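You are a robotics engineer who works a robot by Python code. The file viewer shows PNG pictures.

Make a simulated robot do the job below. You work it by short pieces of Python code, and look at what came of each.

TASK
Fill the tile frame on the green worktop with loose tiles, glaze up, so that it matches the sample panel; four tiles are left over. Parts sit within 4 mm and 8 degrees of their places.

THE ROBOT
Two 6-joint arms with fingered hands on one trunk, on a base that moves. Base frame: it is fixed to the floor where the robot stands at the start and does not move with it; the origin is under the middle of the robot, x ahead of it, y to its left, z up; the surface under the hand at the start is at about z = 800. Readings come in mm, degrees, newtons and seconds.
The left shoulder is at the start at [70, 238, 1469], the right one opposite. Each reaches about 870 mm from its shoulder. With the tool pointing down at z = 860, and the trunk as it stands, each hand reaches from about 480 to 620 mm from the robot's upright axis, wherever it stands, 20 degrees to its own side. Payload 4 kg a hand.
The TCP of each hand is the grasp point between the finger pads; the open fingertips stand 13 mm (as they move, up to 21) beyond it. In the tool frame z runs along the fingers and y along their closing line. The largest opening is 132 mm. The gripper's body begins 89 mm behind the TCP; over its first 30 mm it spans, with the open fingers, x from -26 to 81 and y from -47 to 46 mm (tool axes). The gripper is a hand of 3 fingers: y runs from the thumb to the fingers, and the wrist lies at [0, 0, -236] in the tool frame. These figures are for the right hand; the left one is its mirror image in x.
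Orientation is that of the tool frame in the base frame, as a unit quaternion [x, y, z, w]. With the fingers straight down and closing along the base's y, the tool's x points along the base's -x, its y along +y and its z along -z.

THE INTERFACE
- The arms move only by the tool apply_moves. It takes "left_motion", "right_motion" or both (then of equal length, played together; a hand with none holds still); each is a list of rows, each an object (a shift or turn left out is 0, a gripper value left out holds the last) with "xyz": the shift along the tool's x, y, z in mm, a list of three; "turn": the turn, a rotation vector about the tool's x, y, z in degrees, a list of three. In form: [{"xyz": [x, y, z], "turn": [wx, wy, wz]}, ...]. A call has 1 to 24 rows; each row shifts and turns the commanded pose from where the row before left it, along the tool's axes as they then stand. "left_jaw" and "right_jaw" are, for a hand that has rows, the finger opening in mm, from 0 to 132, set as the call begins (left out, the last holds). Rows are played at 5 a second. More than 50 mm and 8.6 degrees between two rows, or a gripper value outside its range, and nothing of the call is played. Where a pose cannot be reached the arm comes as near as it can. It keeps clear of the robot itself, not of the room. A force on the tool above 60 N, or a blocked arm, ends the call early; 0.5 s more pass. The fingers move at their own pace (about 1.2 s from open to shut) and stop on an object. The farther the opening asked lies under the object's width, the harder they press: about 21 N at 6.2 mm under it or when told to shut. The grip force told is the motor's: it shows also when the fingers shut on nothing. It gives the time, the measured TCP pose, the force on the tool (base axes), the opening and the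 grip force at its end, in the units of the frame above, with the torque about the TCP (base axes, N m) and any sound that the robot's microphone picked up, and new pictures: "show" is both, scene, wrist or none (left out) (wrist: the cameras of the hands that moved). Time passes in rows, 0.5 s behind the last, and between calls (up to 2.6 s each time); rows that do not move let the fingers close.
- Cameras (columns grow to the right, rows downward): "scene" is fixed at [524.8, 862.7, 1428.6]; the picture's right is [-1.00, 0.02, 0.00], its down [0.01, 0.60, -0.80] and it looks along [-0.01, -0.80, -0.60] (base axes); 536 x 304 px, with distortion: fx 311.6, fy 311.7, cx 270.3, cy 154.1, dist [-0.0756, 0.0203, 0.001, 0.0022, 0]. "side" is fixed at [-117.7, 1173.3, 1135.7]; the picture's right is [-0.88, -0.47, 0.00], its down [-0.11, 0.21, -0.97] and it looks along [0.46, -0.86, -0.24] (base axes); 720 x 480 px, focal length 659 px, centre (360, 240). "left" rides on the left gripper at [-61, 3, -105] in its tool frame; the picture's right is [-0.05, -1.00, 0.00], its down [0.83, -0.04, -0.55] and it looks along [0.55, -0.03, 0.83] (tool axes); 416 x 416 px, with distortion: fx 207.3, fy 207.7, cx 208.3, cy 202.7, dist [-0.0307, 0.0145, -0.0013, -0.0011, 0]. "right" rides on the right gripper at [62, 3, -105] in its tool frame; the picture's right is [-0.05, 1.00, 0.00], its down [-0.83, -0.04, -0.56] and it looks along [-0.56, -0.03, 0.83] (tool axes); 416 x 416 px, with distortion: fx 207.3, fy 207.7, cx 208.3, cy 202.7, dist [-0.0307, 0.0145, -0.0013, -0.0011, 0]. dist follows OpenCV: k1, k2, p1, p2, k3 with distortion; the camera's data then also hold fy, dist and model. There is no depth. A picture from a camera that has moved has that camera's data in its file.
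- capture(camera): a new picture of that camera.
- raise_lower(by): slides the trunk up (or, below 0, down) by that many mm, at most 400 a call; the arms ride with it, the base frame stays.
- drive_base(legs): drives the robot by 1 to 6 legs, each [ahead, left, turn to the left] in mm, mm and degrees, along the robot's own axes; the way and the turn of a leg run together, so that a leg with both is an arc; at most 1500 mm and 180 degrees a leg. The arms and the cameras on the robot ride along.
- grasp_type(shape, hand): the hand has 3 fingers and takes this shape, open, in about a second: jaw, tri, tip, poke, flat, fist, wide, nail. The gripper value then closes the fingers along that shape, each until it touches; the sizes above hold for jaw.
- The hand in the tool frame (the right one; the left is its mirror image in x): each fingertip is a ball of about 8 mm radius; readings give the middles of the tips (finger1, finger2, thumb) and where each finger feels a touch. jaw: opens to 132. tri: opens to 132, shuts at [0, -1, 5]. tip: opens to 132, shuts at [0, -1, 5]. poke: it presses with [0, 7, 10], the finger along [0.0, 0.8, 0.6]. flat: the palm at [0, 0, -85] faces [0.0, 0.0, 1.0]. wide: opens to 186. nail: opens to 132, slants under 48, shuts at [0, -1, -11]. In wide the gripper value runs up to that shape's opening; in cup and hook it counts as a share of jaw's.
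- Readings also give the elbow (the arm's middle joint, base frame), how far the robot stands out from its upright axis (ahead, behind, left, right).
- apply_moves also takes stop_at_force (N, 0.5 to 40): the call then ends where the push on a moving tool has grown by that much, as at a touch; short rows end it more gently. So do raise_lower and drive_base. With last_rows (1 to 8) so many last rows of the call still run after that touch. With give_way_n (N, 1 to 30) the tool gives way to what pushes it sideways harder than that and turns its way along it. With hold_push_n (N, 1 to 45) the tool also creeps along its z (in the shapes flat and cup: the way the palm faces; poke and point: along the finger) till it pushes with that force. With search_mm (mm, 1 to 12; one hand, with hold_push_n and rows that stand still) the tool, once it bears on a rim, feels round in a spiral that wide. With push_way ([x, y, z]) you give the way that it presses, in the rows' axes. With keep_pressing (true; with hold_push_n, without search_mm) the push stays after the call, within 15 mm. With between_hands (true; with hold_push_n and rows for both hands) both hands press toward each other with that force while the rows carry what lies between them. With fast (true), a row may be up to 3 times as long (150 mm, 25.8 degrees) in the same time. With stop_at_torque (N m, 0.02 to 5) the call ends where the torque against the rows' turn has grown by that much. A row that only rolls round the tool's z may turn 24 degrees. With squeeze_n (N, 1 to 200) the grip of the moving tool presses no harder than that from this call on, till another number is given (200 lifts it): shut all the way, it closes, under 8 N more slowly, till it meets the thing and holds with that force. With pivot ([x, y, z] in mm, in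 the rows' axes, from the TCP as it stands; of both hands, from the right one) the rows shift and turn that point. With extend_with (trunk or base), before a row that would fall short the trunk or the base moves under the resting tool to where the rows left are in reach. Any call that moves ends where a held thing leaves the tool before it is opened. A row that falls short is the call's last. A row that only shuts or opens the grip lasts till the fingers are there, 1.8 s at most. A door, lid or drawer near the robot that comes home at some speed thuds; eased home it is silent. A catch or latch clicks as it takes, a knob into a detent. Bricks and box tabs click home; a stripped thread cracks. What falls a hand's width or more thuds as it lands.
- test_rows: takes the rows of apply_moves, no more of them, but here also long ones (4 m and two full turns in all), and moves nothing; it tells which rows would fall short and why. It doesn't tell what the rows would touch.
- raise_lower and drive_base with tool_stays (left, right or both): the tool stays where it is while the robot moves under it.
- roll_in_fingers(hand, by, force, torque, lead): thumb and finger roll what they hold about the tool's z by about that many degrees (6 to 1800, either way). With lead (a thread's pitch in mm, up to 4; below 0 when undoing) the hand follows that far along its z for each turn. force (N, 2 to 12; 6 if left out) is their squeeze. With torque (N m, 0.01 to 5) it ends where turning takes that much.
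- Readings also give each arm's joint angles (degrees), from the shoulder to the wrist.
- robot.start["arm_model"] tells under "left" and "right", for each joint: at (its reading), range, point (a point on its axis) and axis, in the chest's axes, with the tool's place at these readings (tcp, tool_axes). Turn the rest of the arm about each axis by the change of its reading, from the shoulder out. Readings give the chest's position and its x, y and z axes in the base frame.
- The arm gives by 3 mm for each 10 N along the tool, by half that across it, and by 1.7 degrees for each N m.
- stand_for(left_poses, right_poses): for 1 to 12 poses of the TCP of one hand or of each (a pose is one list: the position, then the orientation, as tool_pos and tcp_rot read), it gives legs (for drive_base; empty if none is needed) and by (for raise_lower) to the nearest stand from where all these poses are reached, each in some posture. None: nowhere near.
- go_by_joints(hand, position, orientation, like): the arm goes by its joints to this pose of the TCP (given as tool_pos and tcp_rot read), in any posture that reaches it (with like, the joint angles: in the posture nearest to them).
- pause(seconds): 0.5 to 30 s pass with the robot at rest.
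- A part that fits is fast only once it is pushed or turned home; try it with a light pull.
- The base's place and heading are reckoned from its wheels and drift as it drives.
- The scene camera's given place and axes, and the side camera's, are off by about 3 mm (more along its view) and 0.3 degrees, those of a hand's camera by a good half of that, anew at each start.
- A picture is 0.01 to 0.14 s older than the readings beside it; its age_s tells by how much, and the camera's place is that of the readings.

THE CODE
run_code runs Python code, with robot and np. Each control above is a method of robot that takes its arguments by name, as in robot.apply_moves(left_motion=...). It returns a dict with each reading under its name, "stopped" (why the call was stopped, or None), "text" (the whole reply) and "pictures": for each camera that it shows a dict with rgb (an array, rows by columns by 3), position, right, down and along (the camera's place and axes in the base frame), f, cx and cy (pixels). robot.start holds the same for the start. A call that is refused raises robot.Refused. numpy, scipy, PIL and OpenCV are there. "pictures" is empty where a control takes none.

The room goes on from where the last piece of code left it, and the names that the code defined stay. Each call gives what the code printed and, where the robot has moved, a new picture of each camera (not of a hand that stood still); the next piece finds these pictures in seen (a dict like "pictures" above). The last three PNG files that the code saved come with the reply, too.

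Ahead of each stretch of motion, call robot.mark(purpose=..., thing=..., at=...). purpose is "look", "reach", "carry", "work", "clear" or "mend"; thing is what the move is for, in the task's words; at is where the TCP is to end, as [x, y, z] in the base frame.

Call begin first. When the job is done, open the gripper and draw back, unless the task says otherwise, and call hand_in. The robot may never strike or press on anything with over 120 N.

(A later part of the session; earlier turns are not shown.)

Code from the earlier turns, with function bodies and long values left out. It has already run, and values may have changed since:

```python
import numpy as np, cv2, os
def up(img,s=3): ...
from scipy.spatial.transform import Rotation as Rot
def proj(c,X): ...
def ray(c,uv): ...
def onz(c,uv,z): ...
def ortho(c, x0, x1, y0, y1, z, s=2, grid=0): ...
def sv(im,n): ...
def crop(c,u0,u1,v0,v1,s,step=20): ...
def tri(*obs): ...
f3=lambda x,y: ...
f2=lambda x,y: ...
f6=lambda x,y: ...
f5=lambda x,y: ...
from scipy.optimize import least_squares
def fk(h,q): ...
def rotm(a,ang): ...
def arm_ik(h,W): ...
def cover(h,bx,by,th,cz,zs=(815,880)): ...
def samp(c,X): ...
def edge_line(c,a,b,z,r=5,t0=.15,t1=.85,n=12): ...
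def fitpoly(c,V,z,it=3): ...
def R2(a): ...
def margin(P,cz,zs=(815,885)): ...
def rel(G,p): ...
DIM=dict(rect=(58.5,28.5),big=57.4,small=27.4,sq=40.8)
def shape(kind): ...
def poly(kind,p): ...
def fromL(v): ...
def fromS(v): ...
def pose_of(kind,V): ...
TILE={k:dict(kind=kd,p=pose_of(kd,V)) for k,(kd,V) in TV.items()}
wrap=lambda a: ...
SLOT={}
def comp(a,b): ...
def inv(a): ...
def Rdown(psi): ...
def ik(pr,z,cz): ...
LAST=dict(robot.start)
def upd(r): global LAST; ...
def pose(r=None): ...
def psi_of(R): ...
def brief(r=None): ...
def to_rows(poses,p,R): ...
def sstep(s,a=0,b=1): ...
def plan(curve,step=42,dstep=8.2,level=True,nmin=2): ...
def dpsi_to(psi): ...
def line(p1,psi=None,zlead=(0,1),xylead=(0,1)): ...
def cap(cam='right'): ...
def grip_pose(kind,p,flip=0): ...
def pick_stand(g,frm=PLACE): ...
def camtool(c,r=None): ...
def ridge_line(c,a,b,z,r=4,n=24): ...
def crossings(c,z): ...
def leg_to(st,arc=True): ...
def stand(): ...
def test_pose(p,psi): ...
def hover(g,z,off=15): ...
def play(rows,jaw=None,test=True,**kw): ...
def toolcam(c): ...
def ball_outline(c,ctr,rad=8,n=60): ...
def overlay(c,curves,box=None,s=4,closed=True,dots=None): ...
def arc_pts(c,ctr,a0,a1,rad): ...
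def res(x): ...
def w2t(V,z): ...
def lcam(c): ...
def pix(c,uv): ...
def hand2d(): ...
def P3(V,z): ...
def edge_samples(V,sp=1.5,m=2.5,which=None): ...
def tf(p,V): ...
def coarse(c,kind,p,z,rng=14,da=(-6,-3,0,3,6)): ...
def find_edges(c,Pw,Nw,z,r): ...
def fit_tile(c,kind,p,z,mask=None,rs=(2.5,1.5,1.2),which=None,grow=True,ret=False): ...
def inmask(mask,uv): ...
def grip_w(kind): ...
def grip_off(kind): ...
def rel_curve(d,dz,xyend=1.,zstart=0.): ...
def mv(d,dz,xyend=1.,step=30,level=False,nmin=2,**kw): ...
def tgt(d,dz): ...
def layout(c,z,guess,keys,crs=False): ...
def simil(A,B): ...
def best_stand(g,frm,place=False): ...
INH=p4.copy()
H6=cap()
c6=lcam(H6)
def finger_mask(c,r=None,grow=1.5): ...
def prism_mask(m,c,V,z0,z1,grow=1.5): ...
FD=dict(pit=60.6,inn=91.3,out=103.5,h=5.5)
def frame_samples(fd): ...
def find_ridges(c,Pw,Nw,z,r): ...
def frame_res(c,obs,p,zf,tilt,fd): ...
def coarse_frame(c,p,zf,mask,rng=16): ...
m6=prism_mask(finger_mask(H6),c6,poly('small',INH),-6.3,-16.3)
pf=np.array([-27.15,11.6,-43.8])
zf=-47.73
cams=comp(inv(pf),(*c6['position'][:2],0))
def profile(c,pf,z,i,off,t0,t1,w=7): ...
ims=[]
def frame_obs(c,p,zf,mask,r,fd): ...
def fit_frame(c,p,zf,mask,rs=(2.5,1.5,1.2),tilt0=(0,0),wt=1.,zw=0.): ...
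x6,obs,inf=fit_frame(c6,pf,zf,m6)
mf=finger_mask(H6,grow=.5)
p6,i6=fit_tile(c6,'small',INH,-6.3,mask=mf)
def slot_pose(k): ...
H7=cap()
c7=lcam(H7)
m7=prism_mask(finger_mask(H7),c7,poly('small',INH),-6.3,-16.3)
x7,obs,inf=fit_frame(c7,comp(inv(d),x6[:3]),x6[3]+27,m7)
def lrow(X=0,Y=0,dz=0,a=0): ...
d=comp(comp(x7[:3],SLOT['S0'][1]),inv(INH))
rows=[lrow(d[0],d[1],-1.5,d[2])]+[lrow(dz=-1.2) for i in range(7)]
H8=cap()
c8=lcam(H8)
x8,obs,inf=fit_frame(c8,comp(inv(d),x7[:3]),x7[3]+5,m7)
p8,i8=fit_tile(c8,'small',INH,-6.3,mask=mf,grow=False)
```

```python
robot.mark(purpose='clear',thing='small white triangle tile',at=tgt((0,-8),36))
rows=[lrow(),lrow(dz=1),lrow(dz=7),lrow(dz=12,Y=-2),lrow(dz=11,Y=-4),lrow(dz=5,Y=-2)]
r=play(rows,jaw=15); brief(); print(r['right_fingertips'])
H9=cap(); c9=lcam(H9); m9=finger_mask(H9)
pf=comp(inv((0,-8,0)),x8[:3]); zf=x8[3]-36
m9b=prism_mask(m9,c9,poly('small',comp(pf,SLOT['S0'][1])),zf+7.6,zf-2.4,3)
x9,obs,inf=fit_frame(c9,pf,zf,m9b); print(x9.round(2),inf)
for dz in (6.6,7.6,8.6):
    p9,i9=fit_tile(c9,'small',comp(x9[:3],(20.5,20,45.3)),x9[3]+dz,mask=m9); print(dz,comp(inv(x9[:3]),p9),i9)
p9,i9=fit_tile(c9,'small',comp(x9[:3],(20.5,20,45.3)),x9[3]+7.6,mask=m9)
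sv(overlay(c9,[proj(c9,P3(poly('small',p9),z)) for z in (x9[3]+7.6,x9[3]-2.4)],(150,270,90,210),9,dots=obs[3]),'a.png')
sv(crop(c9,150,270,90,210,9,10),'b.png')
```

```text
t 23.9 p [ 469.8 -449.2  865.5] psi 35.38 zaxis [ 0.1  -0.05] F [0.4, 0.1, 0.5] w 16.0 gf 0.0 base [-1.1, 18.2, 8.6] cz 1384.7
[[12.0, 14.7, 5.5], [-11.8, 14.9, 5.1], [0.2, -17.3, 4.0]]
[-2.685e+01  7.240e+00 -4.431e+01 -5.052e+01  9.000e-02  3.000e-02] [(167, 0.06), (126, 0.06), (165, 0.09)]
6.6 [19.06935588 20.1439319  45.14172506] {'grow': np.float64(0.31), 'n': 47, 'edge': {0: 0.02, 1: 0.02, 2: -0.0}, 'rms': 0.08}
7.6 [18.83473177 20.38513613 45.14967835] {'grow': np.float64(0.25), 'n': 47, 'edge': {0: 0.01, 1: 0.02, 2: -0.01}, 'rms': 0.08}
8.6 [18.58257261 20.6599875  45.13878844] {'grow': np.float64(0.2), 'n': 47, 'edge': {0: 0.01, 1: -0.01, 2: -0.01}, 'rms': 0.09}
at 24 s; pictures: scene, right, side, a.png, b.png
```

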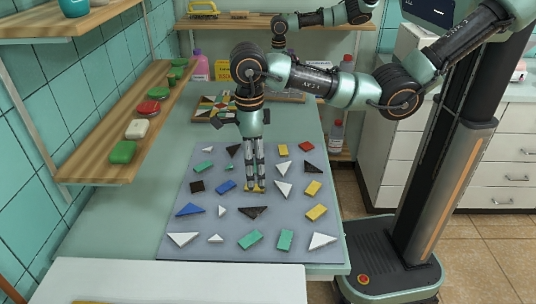

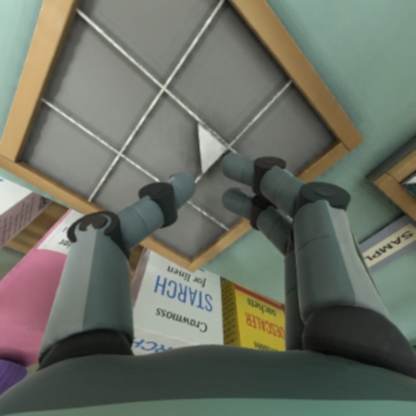

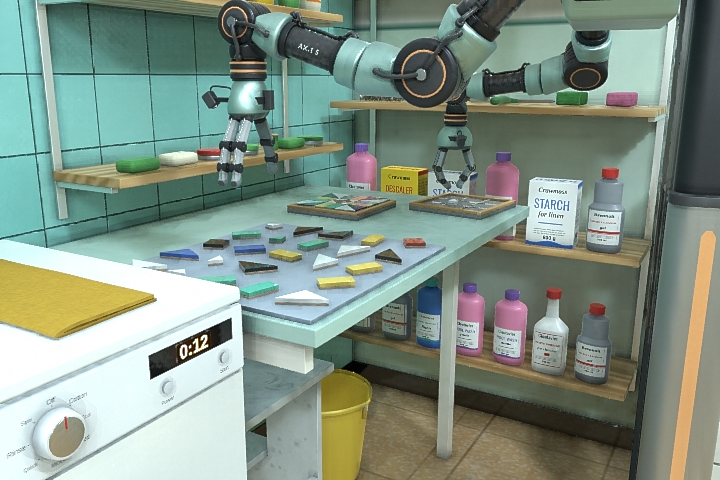

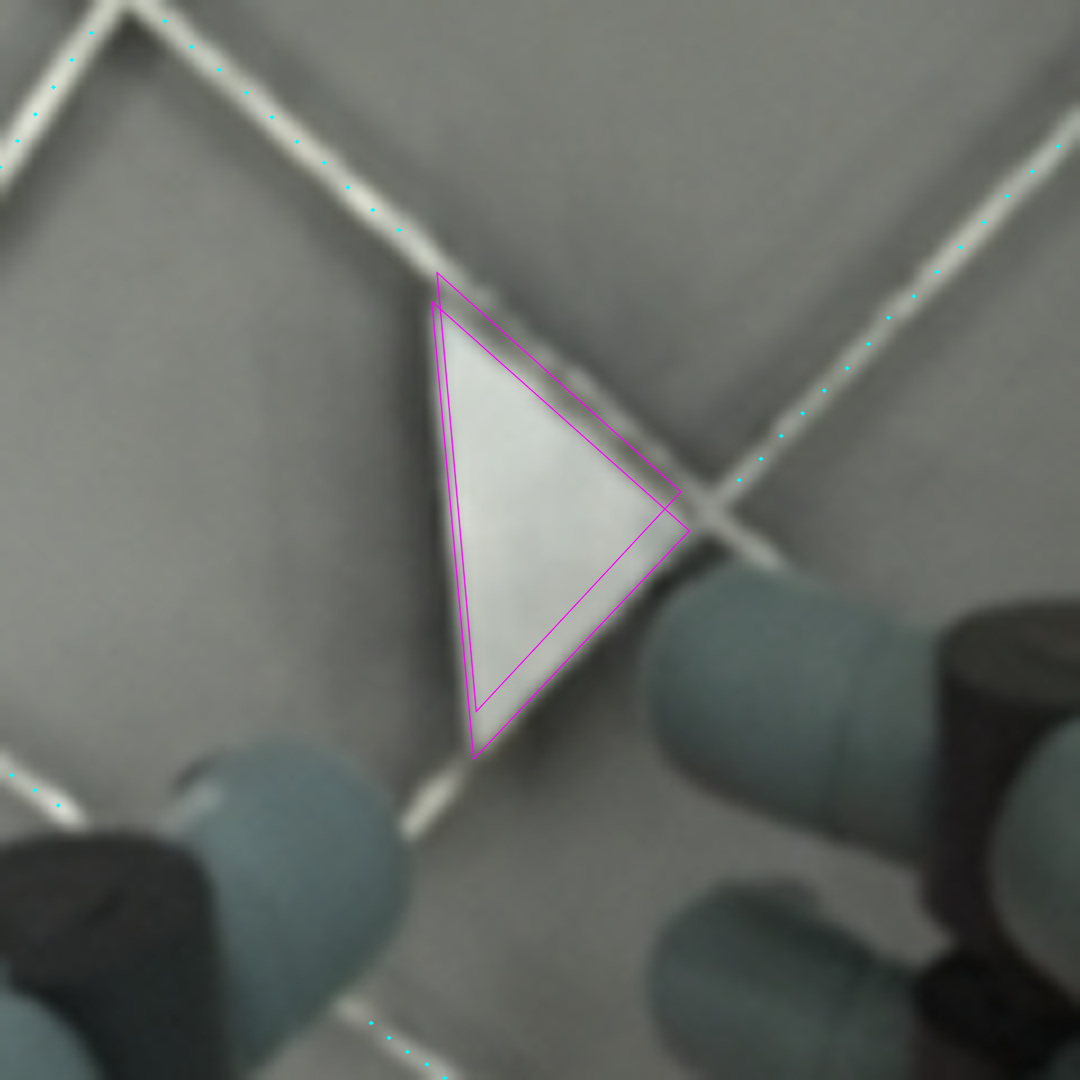

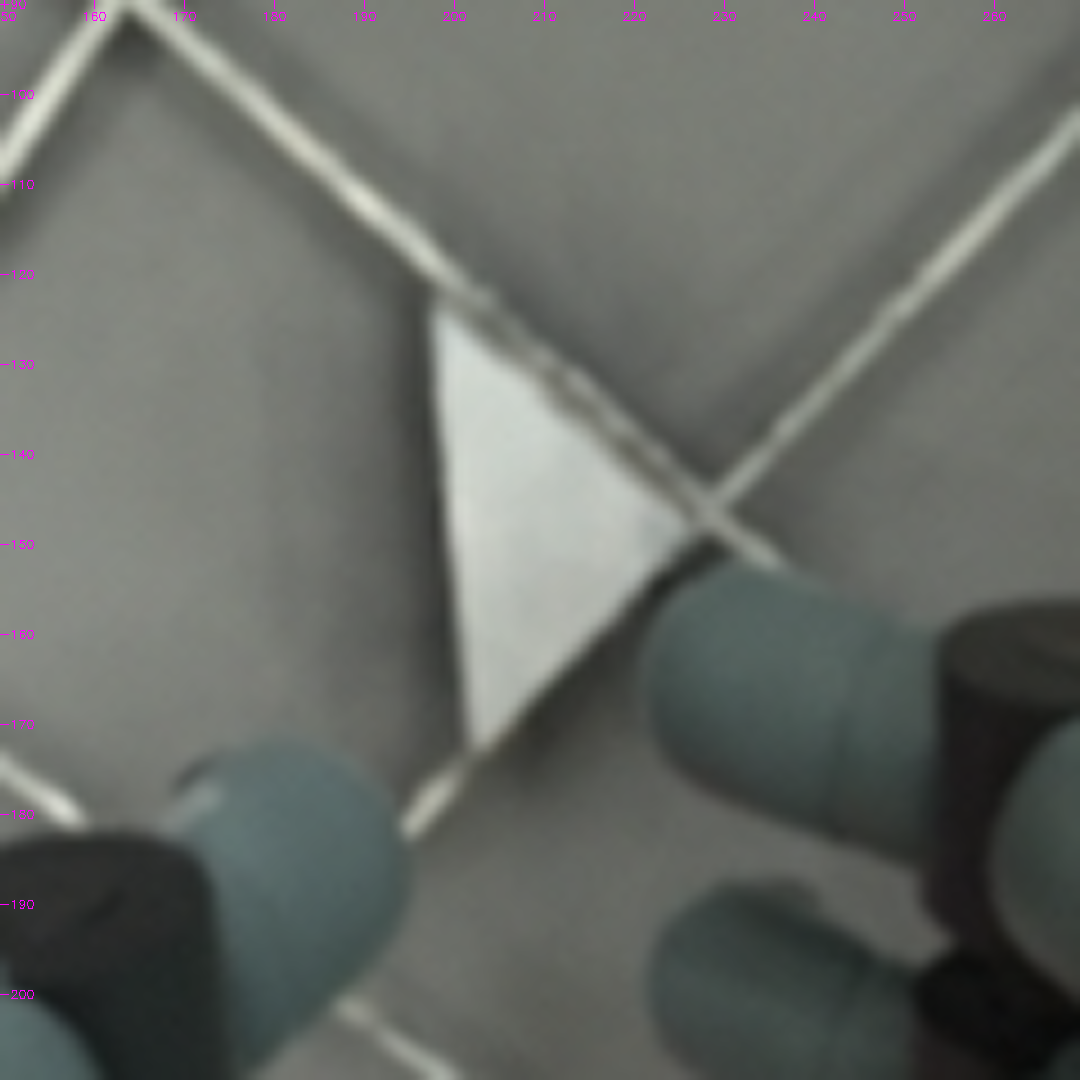

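```python
DIM.update(rect=(58.7,28.7),big=57.8,small=27.8,sq=41.1)
TT=10.; TOP=7.6            # tile thickness; placed tile's top above the rib tops
PLACED={'S0':comp(inv(x9[:3]),p9)}; FR=comp(hand2d(),x9[:3])
OFF=comp(np.array([482.6,285.7,62.5]),inv(TILE['s1']['p'])); OFF=np.array([3.,-8.5,0]); GONE={'s1'}
ZTILE=816.0   # tile tops on the mat, in the readings' heights
ZIN={'small':-6.3,'rect':-6.3,'big':-6.3,'sq':-6.3}
def tile_now(k): p=TILE[k]['p']; return np.array([p[0]+OFF[0],p[1]+OFF[1],p[2]+OFF[2]])
NAME={'s':'small white triangle tile','g':'green oblong tile','y':'yellow oblong tile','k':'black triangle tile','w':'large white triangle tile','r':'red square tile'}
def sweep_max_x(st):
    a=stand(); l=np.array(leg_to(st)); hr=comp(inv(a),hand2d()); xs=[]; q=a.copy()
    for i in range(40):
        q=comp(comp(q,(0,0,l[2]/80)),(l[0]/40,l[1]/40,l[2]/80)); hh=comp(q,hr); xs.append(max(hh[0]+55,comp(hh,(0,62,0))[0]+30))
    return max(xs)
def drive(st):
    l=leg_to(st)
    if np.hypot(l[0],l[1])<8 and abs(l[2])<1: return
    assert sweep_max_x(st)<825
    upd(robot.drive_base(legs=[l]))
CUR={}
def go_pick(k,flip=0,extra=13):
    kd=TILE[k]['kind']; g=grip_pose(kd,tile_now(k),flip); st=best_stand(g,stand()); h=hover(g,863,12)
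    CUR.clear(); CUR.update(k=k,kd=kd,flip=flip); print('stand',st,'grip',g.round(1))
    robot.mark(purpose='reach',thing=NAME[k[0]],at=[round(g[0],1),round(g[1],1),823])
    drive(st); play(plan(line(h,g[2])),jaw=grip_w(kd)+extra); brief(); look_tile()
def look_tile(show=True):
    k,kd=CUR['k'],CUR['kd']; c=lcam(cap()); z=ZTILE-pose()[0][2]
    p0=comp(comp(inv(hand2d()),tile_now(k)),(0,0,CUR['flip'])); p=coarse(c,kd,p0,z); p,info=fit_tile(c,kd,p,z,mask=finger_mask(c))
    CUR.update(pl=p,z=z,c_hover=c); print('tile',p.round(2),'expected',p0.round(1),info)
    sv(overlay(c,[proj(c,P3(poly(kd,p),zz)) for zz in (z,z-TT)],(110,310,50,230),4),'a.png')
def grab(squeeze=3,ybias=.3):
    k,kd=CUR['k'],CUR['kd']; d=comp(grip_pose(kd,CUR['pl']),(0,ybias,0)); depth=ZIN[kd]-CUR['z']
    w=comp(comp(hand2d(),CUR['pl']),(0,0,-CUR['flip'])); OFF[:2]=w[:2]-TILE[k]['p'][:2]
    fast=depth-3.2; n=int(np.ceil(fast/5)); p0,R0=pose(); cv=rel_curve(d,-fast,.7)
    rows=to_rows([(cv(s)[0],Rot.from_euler('z',cv(s)[1],degrees=True).as_matrix()@R0) for s in np.arange(1,n+1)/n],p0,R0)+[lrow(dz=-1.2)]*9
    r=play(rows,stop_at_force=2); brief(); assert r['stopped'],'no touch'
    c=lcam(cap()); p,info=fit_tile(c,kd,comp(inv(d),CUR['pl']),ZIN[kd],mask=finger_mask(c,grow=.5)); print('open',p.round(2),info); CUR.update(c_open=c,p_open=p)
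    r=play([lrow(dz=-.5)]+[lrow()]*3,jaw=0,squeeze_n=squeeze,test=False); brief(); print(r['right_fingertips'],r.get('right_touch'),r.get('right_mean force'))
    c=lcam(cap()); p,info=fit_tile(c,kd,p,ZIN[kd],mask=finger_mask(c,grow=.5),rs=(2,1.2,1)); print('shut',p.round(2),info); CUR.update(c_shut=c,inh=p,zin=ZIN[kd])
    sv(overlay(c,[proj(c,P3(poly(kd,p),zz)) for zz in (ZIN[kd],ZIN[kd]-TT)],(130,290,100,260),5),'b.png')
go_pick('s2')
```

```text
stand [ 50. 100.  40.] grip [ 652.7  279.9 -171.4]
t 30.1 p [649.3 291.7 865.3] psi -171.24 zaxis [0.24 0.1 ] F [0.4, 0.9, -0.5] w 24.2 gf 0.0 base [42.8, 99.3, 40.5] cz 1384.8
tile [ 5.12 10.97 -2.45] expected [-0.5 12.2 -0.1] {'grow': np.float64(0.23), 'n': 55, 'edge': {0: -0.0, 1: -0.02, 2: -0.01}, 'rms': 0.02}
at 30 s; pictures: scene, right, left, side, a.png
```

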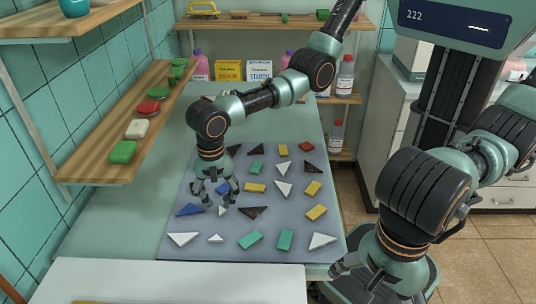

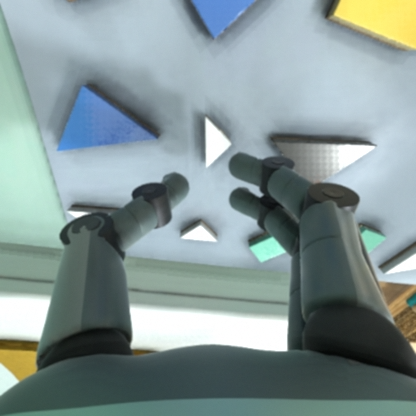

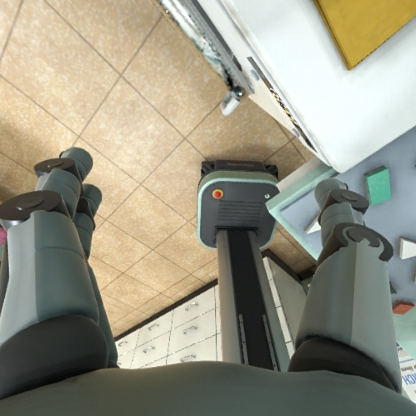

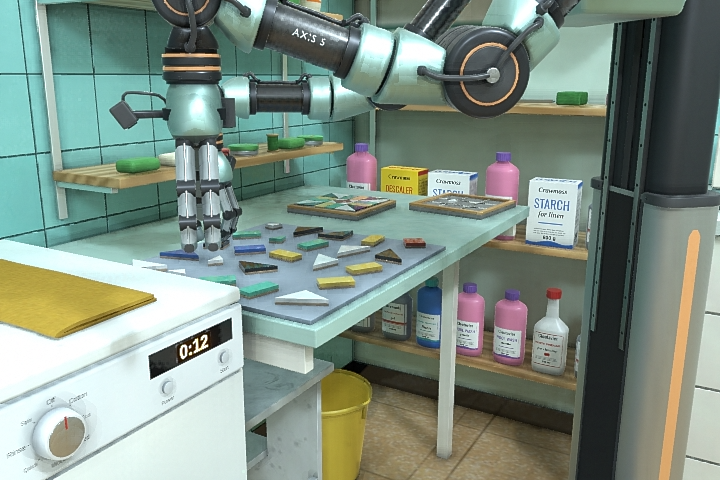

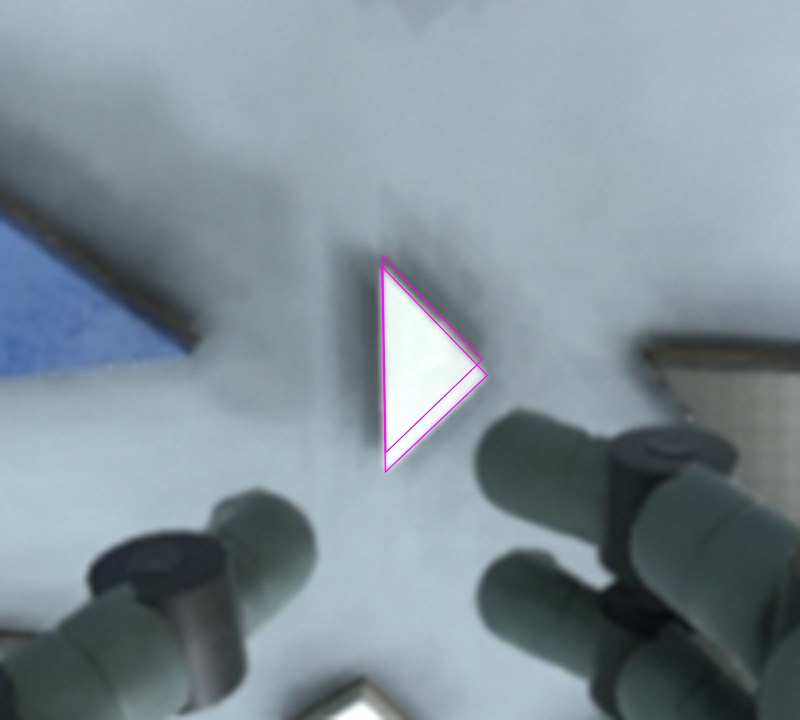

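```python
grab()
```

```text
STOPPED: stopped in row 13 (right hand): the force on the tool changed by as much as was asked; the commanded pose now lies on the row's line, as far along as the tool got
t 33.2 p [648.3 281.3 822. ] psi -173.68 zaxis [-0.09  0.08] F [0.6, 0.4, -0.3] w 24.7 gf 0.1 base [42.8, 99.3, 40.5] cz 1384.7
open [ 1.61 -0.22 -0.19] {'grow': np.float64(0.07), 'n': 55, 'edge': {0: -0.0, 1: -0.0, 2: -0.0}, 'rms': 0.1}
t 34.5 p [648.  281.1 822.4] psi -173.68 zaxis [0.08 0.09] F [-0.5, -0.2, 1.4] w 8.6 gf 3.2 base [42.8, 99.3, 40.5] cz 1384.8
[[12.2, 11.6, 4.5], [-11.6, 11.1, 4.5], [-0.1, -15.0, 4.4]] [[8.1, 8.7, 9.7], [-7.3, 6.4, 4.5], [0.0, -11.4, 8.7]] [0.05, -0.21, 1.51]
shut [-0.34 -0.52  0.71] {'grow': np.float64(0.09), 'n': 29, 'edge': {0: -0.01, 1: 0.03, 2: -0.01}, 'rms': 0.02}
at 35 s; pictures: scene, right, side, b.png
```

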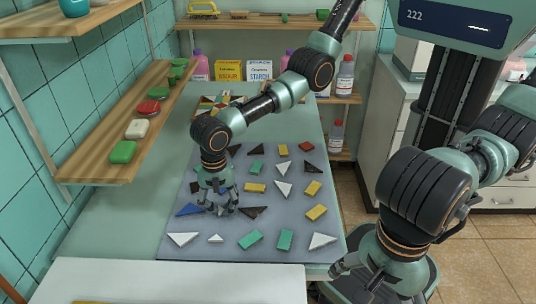

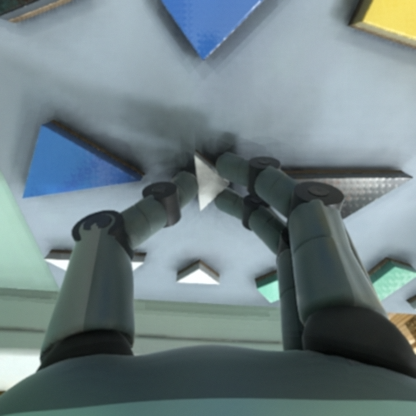

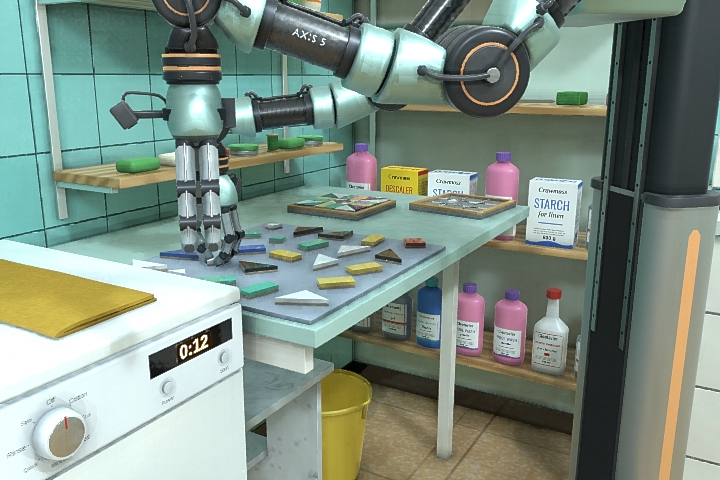

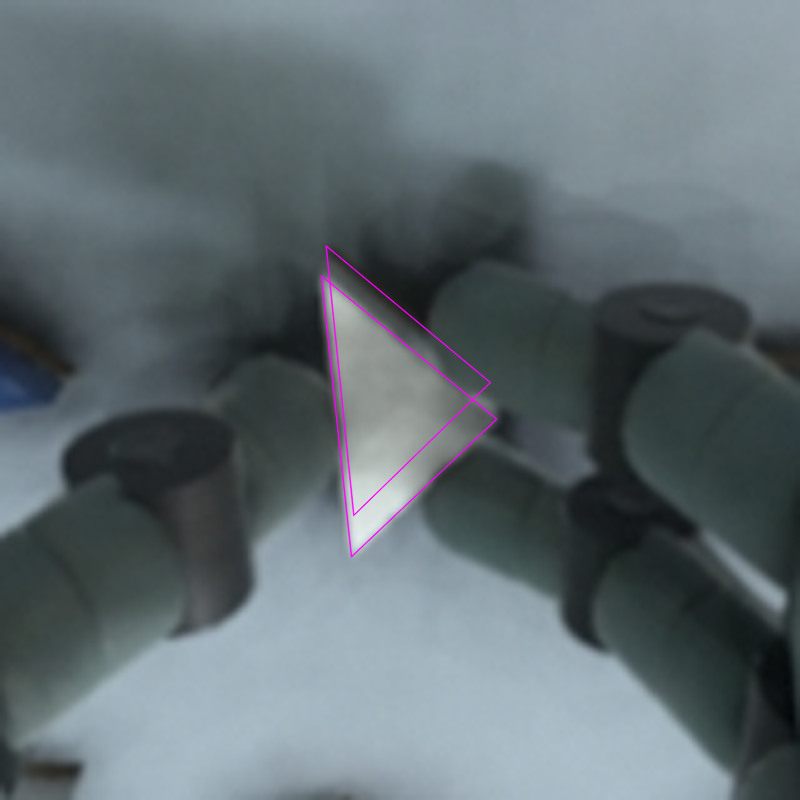

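```python
ZRIB=815.3
def lift_and_go(p1,psi,first=(3,8)):
    p0,R0=pose(); ps0=psi_of(R0); dz0=sum(first); da=dpsi_to(psi); p1=np.array(p1,float); a=p0+[0,0,dz0]
    T=max(np.linalg.norm((p1-a)[:2])/42,abs(da)/8.2,1.); lead=min(.5,1.0/(T+1))
    def cv(s):
        u=np.clip((s-lead*.5)/(1-lead*.5),0,1); u=u*u/(u+.15)*1.15
        return np.r_[a[:2]+(p1-a)[:2]*u,a[2]+(p1[2]-a[2])*(1-(1-min(s/(2*lead),1))**2)],da*u
    rows=plan(cv,step=40); r0=np.array(rows[0]['xyz']); rows[0]['xyz']=(r0+[0,0,dz0]).tolist()
    return [lrow(dz=z) for z in first]+rows
def placed_mask(m,c,pf,zr):
    for k,p in PLACED.items(): m=prism_mask(m,c,poly(SLOT[k][0],comp(pf,p)),zr+TOP,zr+TOP-TT,1.5)
    return m
def carry(slot,flip=0):
    kd=CUR['kd']; CUR.update(slot=slot,sflip=flip,goal=comp(SLOT[slot][1],(0,0,flip)))
    g=comp(comp(FR,CUR['goal']),inv(CUR['inh'])); st=best_stand(g,stand(),True); h=hover(g,864,10)
    hw=comp(stand(),comp(inv(st),(h[0],h[1],g[2]))); print('stand',st,'goal',g.round(1))
    robot.mark(purpose='carry',thing=NAME[CUR['k'][0]],at=[round(g[0],1),round(g[1],1),829])
    r=play(lift_and_go([hw[0],hw[1],864],hw[2])); brief(); print(r.get('right_touch')); GONE.add(CUR['k'])
    CUR['c_air']=lcam(cap())
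    assert r['right_gripper_width']>grip_w(kd)-6,'lost'
    drive(st); brief(); look_frame(True)
def look_frame(crs=False,pf=None,zf=None,held=True,name='a.png',box=(90,330,60,280)):
    global FR
    c=lcam(cap()); m=finger_mask(c); kd=CUR['kd']
    if pf is None: pf=comp(inv(hand2d()),FR)
    if zf is None: zf=ZRIB-pose()[0][2]
    if held: m=prism_mask(m,c,poly(kd,CUR['inh']),CUR['zin'],CUR['zin']-TT,2)
    if crs: p0=pf; pf=coarse_frame(c,pf,zf,m); print('coarse shift',(pf-p0).round(1))
    x,obs,inf=fit_frame(c,pf,zf,placed_mask(m,c,pf,zf)); FR=comp(hand2d(),x[:3]); CUR.update(x=x,c=c)
    print('frame',x.round(2),inf,'rib z',round(x[3]+pose()[0][2],1))
    cur=[proj(c,P3(poly(SLOT[k][0],comp(x[:3],p)),x[3]+TOP)) for k,p in PLACED.items() if ((P3(poly(SLOT[k][0],comp(x[:3],p)),x[3])-c['position'])@c['along']).min()>30]
    if held:
        p,info=fit_tile(c,kd,CUR['inh'],CUR['zin'],mask=finger_mask(c,grow=.5),rs=(1.5,1,1)); CUR['inh_now']=p
        print('held',p.round(2),info,'was',CUR['inh'].round(2),'| off goal',(comp(inv(x[:3]),CUR['inh'])-CUR['goal']).round(2),'bottom over ribs',round(CUR['zin']-TT-x[3],1))
        cur+=[proj(c,P3(poly(kd,CUR['inh']),zz)) for zz in (CUR['zin'],CUR['zin']-TT)]
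    sv(overlay(c,cur,box,4,dots=obs[3]),name)
np.set_printoptions(suppress=True)
carry('S1')
```

```text
stand [  0.  104.2   2. ] goal [ 426.7 -436.4  125.4]
t 37.4 p [721.3 -44.7 863.3] psi 163.90 zaxis [ 0.05 -0.25] F [0.2, 0.1, -0.8] w 7.7 gf 2.7 base [42.8, 99.3, 40.5] cz 1385.1
[[7.2, 7.0, 5.0], [-6.8, 5.1, 5.2], [0.2, -6.0, 3.6]]
t 39.8 p [ 442.  -425.4  863.7] psi 125.89 zaxis [-0.04  0.11] F [0.9, 0.2, 0.7] w 7.6 gf 3.1 base [-5.6, 98.9, 2.7] cz 1384.8
coarse shift [ 1. -4.  0.]
frame [ -27.15   14.44 -134.51  -48.81    0.14    0.16] [(171, 0.07), (121, 0.13), (146, 0.11)] rib z 814.9
held [ 0.96 -0.71  0.76] {'grow': np.float64(0.1), 'n': 17, 'edge': {0: -0.04, 1: 0.02, 2: 0.02}, 'rms': 0.13} was [-0.34 -0.52  0.71] | off goal [11.54  9.94  0.22] bottom over ribs 32.5
at 40 s; pictures: scene, right, left, side, a.png
```

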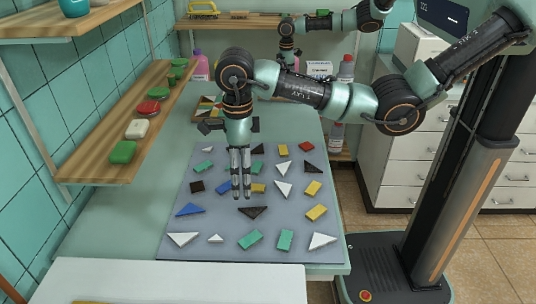

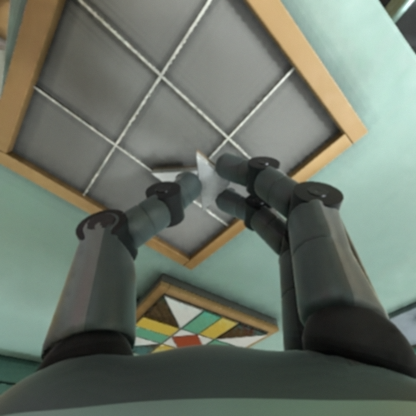

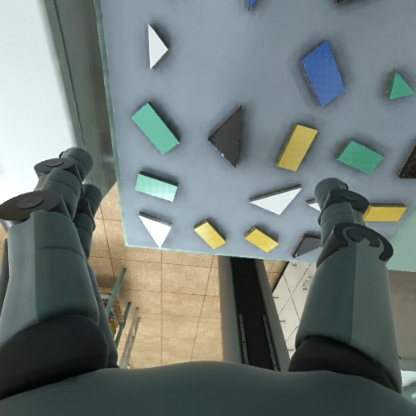

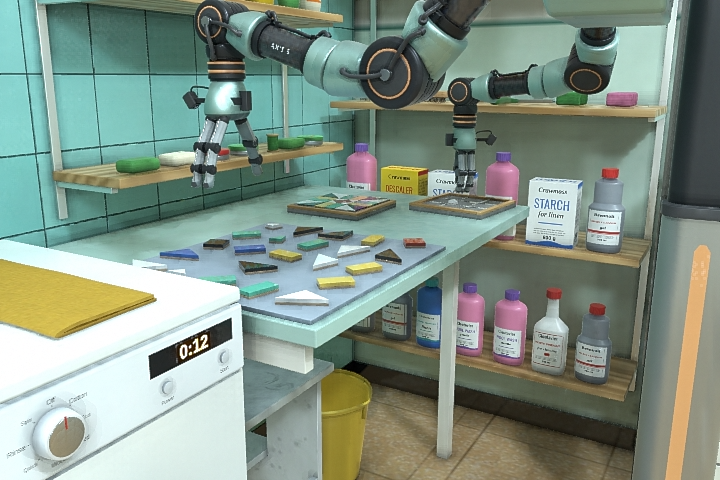

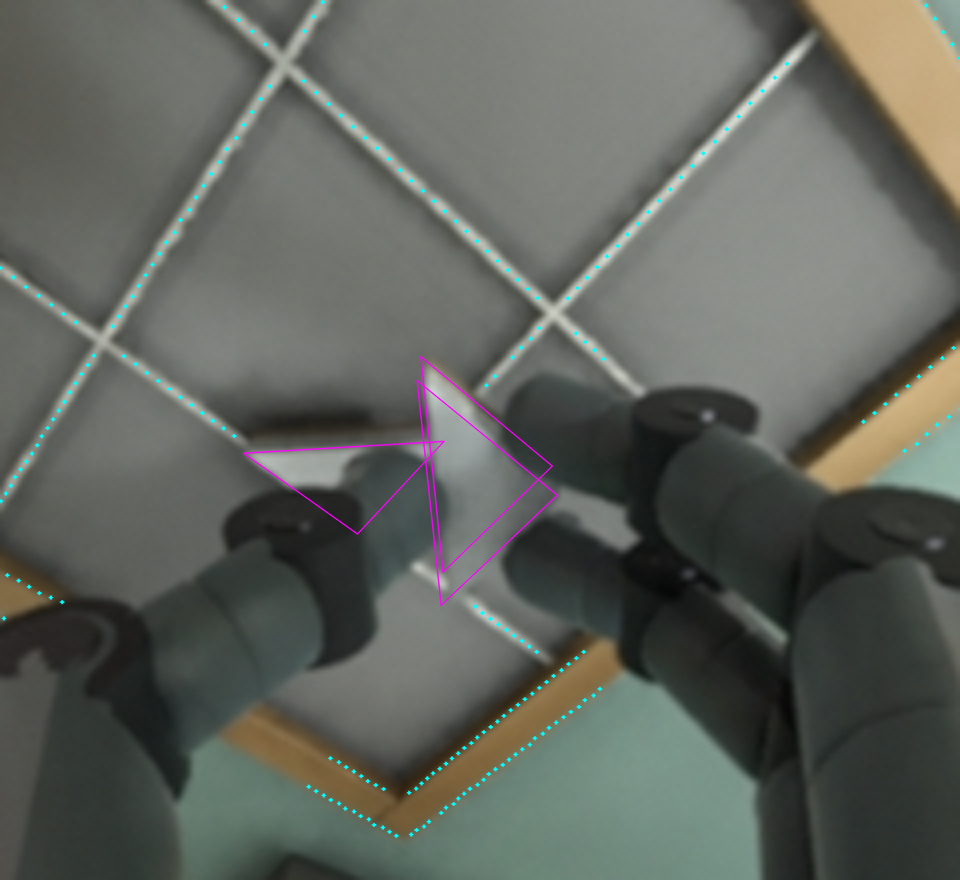

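```python
def tips_mask(c,grow=.6):
    tcx=toolcam(c); m=np.zeros((416,416),np.uint8)
    for i,t in enumerate(LAST['right_fingertips']):
        t=np.array(t,float); sg=1 if i<2 else -1; rr=(8.2 if i<2 else 9.2)+grow; a=abs(t[1]); k=np.clip((a-10)/64,0,1)
        q=t+([0,19*(1-k),-14-8*k] if i<2 else [0,-11*(1-k),-21-3*k])
        cv2.fillConvexPoly(m,cv2.convexHull((16*np.vstack([ball_outline(tcx,t,rr),ball_outline(tcx,q,rr)])).round().astype(np.int32)),1,8,4)
    return m
def fit_held(c,kd,p,z,rs=(2,1.2,.9),gr=.12,m=None):
    """outline of the held tile: top edges that face away from the camera, and top edges that face it where they show"""
    P,N,I=edge_samples(shape(kd),.8,1.6); p=np.array(p,float); m=tips_mask(c) if m is None else m
    for r in rs:
        Nw=N@R2(p[2]).T; Pw=tf(p,P)+gr*Nw; d,gq,ok,_=find_edges(c,Pw,Nw,z,r); Q=Pw+d[:,None]*Nw
        ok&=~inmask(m,proj(c,P3(Pw,z)))&(gq>6); facing=((c['position'][:2]-Pw)*Nw).sum(1)>8
        w=np.sqrt(np.minimum(gq,30)/30)*np.where(facing,.4,1)
        s=least_squares(lambda x:(w*(((Q-tf(x,P))*(N@R2(x[2]).T)).sum(1)-gr))[ok],p,loss='cauchy',f_scale=.2); p=s.x
    e=s.fun/w[ok]; return p,{int(i):(int((I[ok]==i).sum()),round(float(np.median(e[I[ok]==i])),2),round(float(np.std(e[I[ok]==i])),2)) for i in np.unique(I[ok])},proj(c,P3(Q[ok],z))
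ims=[]
for c in (CUR['c_air'],CUR['c']):
    p,info,dots=fit_held(c,'small',CUR['inh_now'],-6.3); print(p.round(2),info)
    c_=dict(c); c_['rgb']=np.clip((c['rgb'].astype(float)-30)*1.4,0,255).astype(np.uint8)
    ims.append(overlay(c_,[proj(c,P3(poly('small',p),zz)) for zz in (-6.3,-16.3)],(180,250,140,225),10,dots=dots))
sv(np.hstack(ims),'a.png')
```

```text
[ 1.29 -0.05  1.46] {0: (12, -0.01, 0.07), 2: (25, -0.02, 0.28)}
[1.36 0.5  2.33] {0: (10, 0.01, 0.21), 1: (4, 0.75, 0.05), 2: (22, 0.01, 0.31)}
at 40 s; pictures: a.png
```

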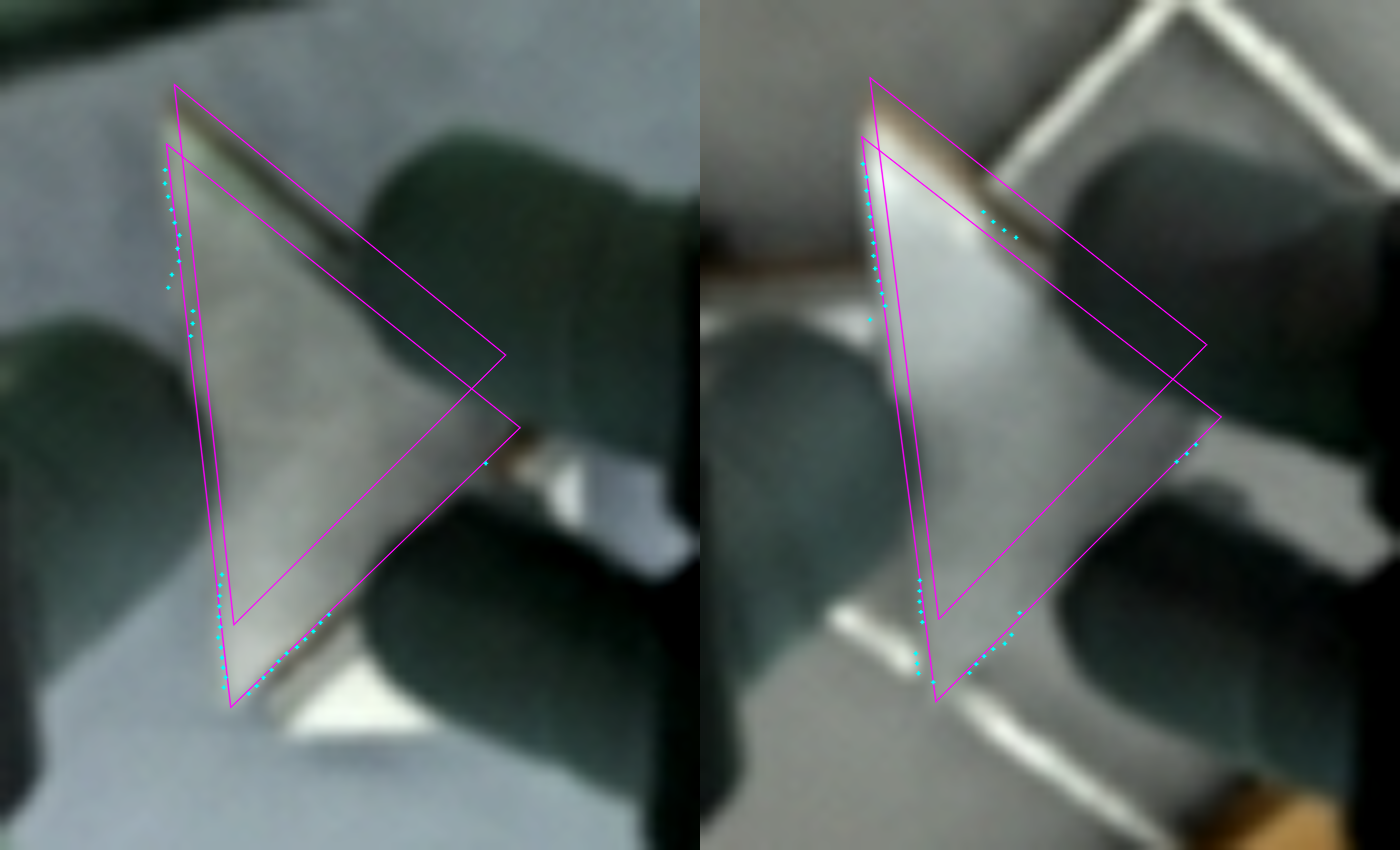

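```python
CUR['inh']=np.array([1.1,-.3,1.0])
def delta(bias=(0,0,0)): return comp(comp(CUR['x'][:3],CUR['goal']+bias),inv(CUR['inh']))
def show_held(name='b.png',fit=True):
    c=CUR['c']; kd=CUR['kd']; p,info,dots=fit_held(c,kd,CUR['inh'],CUR['zin']); print('held fit',p.round(2),info); CUR['inh_fit']=p
    V=poly(kd,p); uv=np.vstack([proj(c,P3(V,z)) for z in (CUR['zin'],CUR['zin']-TT)]); lo=(uv.min(0)-14).astype(int); hi=(uv.max(0)+14).astype(int); s=int(min(10,900//(hi-lo).max()))
    c_=dict(c); sub=c['rgb'][lo[1]:hi[1],lo[0]:hi[0]]; top=np.percentile(sub,99.5); c_['rgb']=np.clip((c['rgb'].astype(float)/top)**.85*250,0,255).astype(np.uint8)
    b=(lo[0],hi[0],lo[1],hi[1]); sv(np.hstack([overlay(c_,[],b,s),overlay(c_,[proj(c,P3(V,zz)) for zz in (CUR['zin'],CUR['zin']-TT)],b,s,dots=dots)]),name)
def approach(over,bias=(0,0,0)):
    d=delta(bias); x=CUR['x']; dz=(x[3]+over)-(CUR['zin']-TT); CUR['cmd']=(d,dz)
    mv(d,dz,xyend=.8,step=12); brief(); look_frame(pf=comp(inv(d),x[:3]),zf=x[3]-dz); show_held()
approach(3.0)
```

```text
t 41.0 p [ 429.  -434.6  834.6] psi 125.53 zaxis [-0.07  0.22] F [-1.0, 0.7, 0.4] w 7.6 gf 2.7 base [-5.6, 98.9, 2.7] cz 1384.0
frame [ -27.61   -1.55 -134.1   -19.3     0.14    0.31] [(157, 0.07), (98, 0.18), (128, 0.14)] rib z 815.3
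held [ 0.86 -0.64  0.79] {'grow': np.float64(0.24), 'n': 23, 'edge': {0: -0.02, 1: 0.01, 2: 0.02}, 'rms': 0.06} was [ 1.1 -0.3  1. ] | off goal [-1.21  0.08  0.1 ] bottom over ribs 3.0
held fit [ 0.84 -0.68  1.12] {0: (14, 0.04, 0.21), 1: (13, 0.29, 0.11), 2: (21, 0.02, 0.21)}
at 41 s; pictures: scene, right, side, a.png, b.png
```

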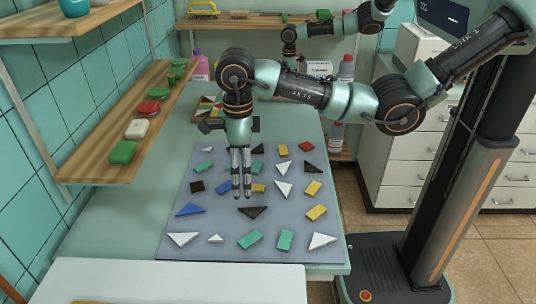

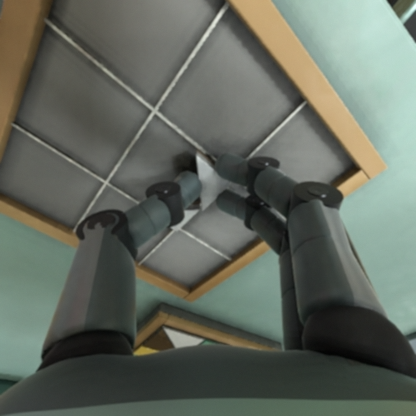

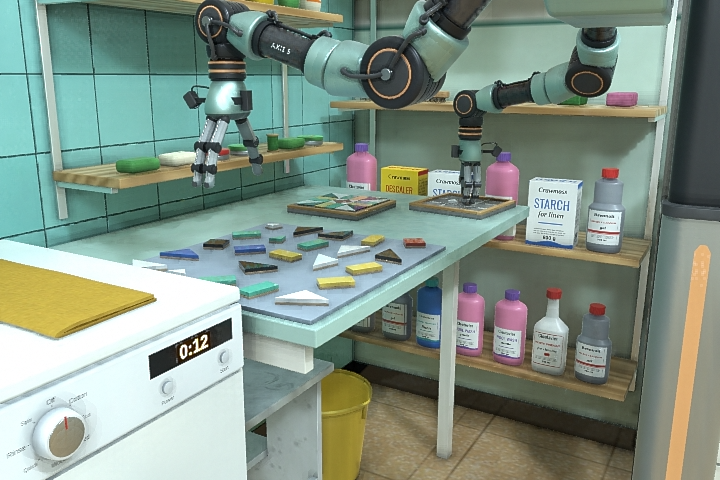

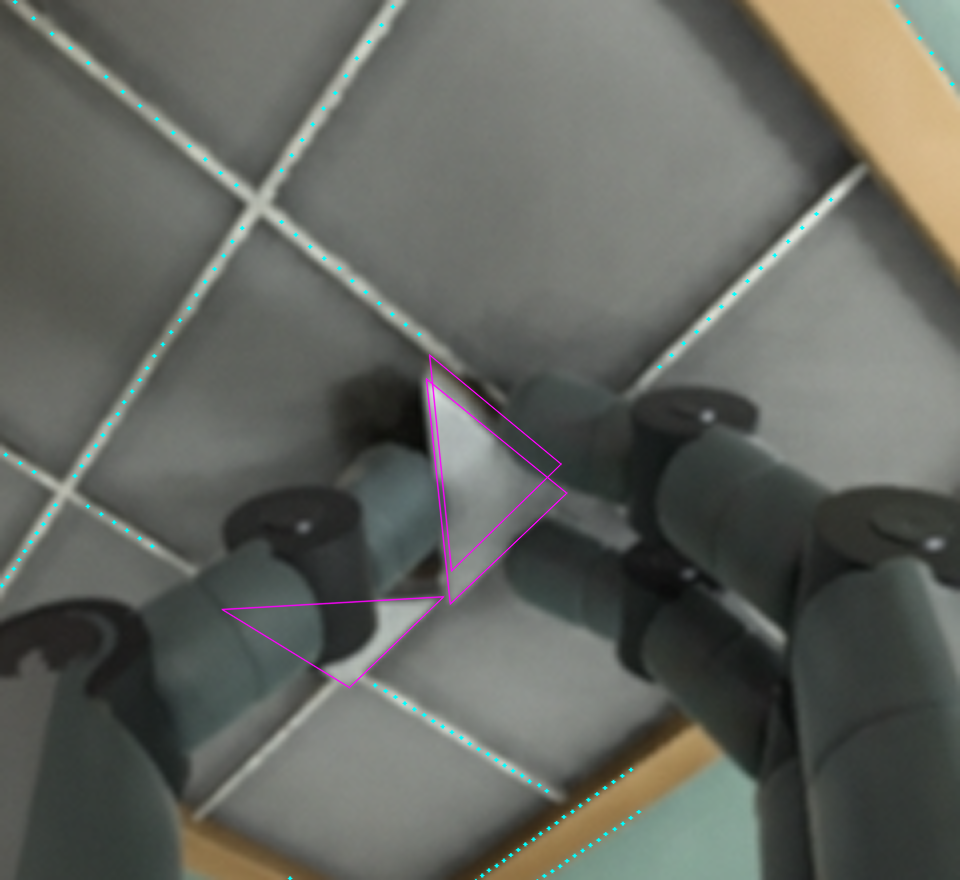

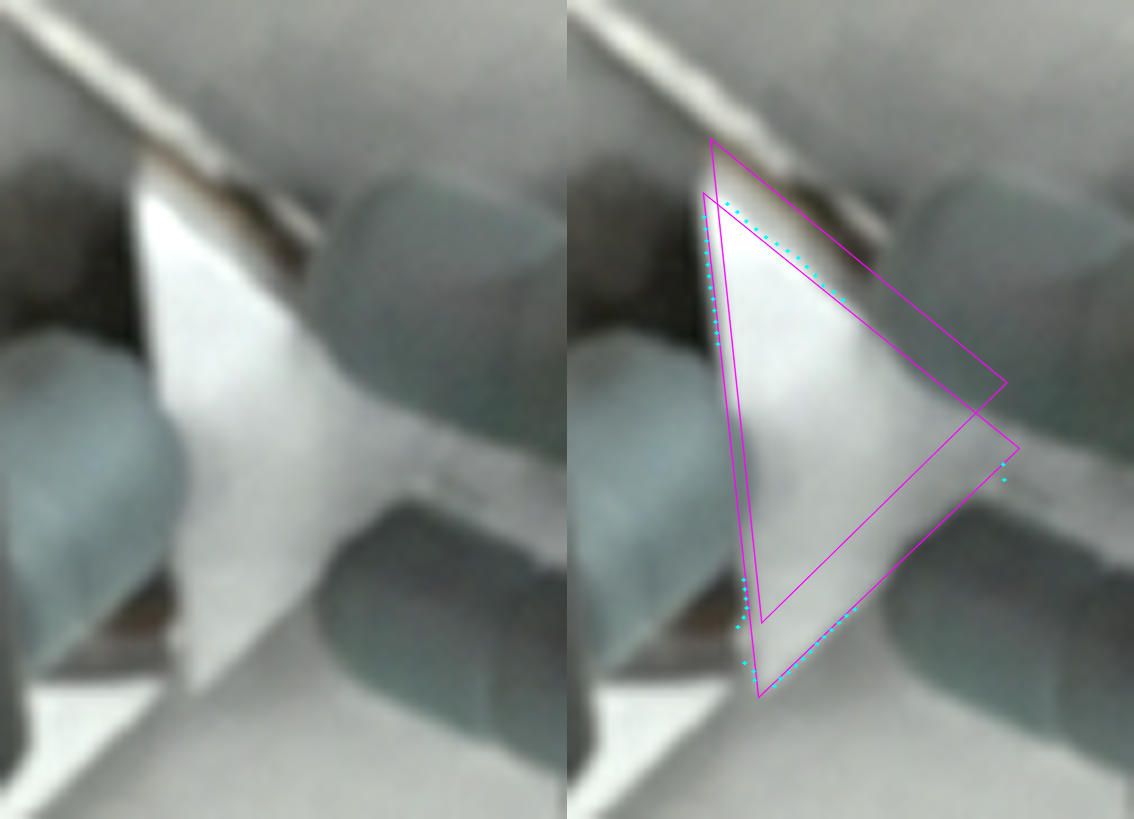

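```python
def touch_down(depth,bias=(0,0,0),force=2):
    d=delta(bias); x=CUR['x']; print('corr',d.round(2))
    rows=[lrow(d[0],d[1],-.8,d[2])]+[lrow(dz=-1.2)]*int(np.ceil((depth+4)/1.2))
    r=play(rows,stop_at_force=force); brief(); look_frame(pf=comp(inv(d),x[:3]),zf=x[3]+depth); show_held()
CUR['inh']=np.array([.85,-.65,.9]); touch_down(5.4)
```

```text
corr [-0.65 -0.46  0.  ]
STOPPED: stopped in row 8 (right hand): the force on the tool changed by as much as was asked; the commanded pose now lies on the row's line, as far along as the tool got
t 43.2 p [ 430.1 -433.8  828.7] psi 125.53 zaxis [0.   0.36] F [-0.5, 0.1, 2.2] w 7.3 gf 3.0 base [-5.6, 98.9, 2.7] cz 1383.9
frame [ -27.14   -0.68 -134.11  -13.47    0.16    0.35] [(154, 0.06), (87, 0.21), (124, 0.11)] rib z 815.2
held [ 0.75 -0.61  1.28] {'grow': np.float64(0.25), 'n': 22, 'edge': {0: -0.01, 1: -0.0, 2: -0.0}, 'rms': 0.08} was [ 0.85 -0.65  0.9 ] | off goal [0.16 0.41 0.01] bottom over ribs -2.8
held fit [ 0.7  -0.67  1.42] {0: (14, 0.09, 0.11), 1: (15, 0.31, 0.15), 2: (21, 0.0, 0.12)}
at 43 s; pictures: scene, right, side, a.png, b.png
```

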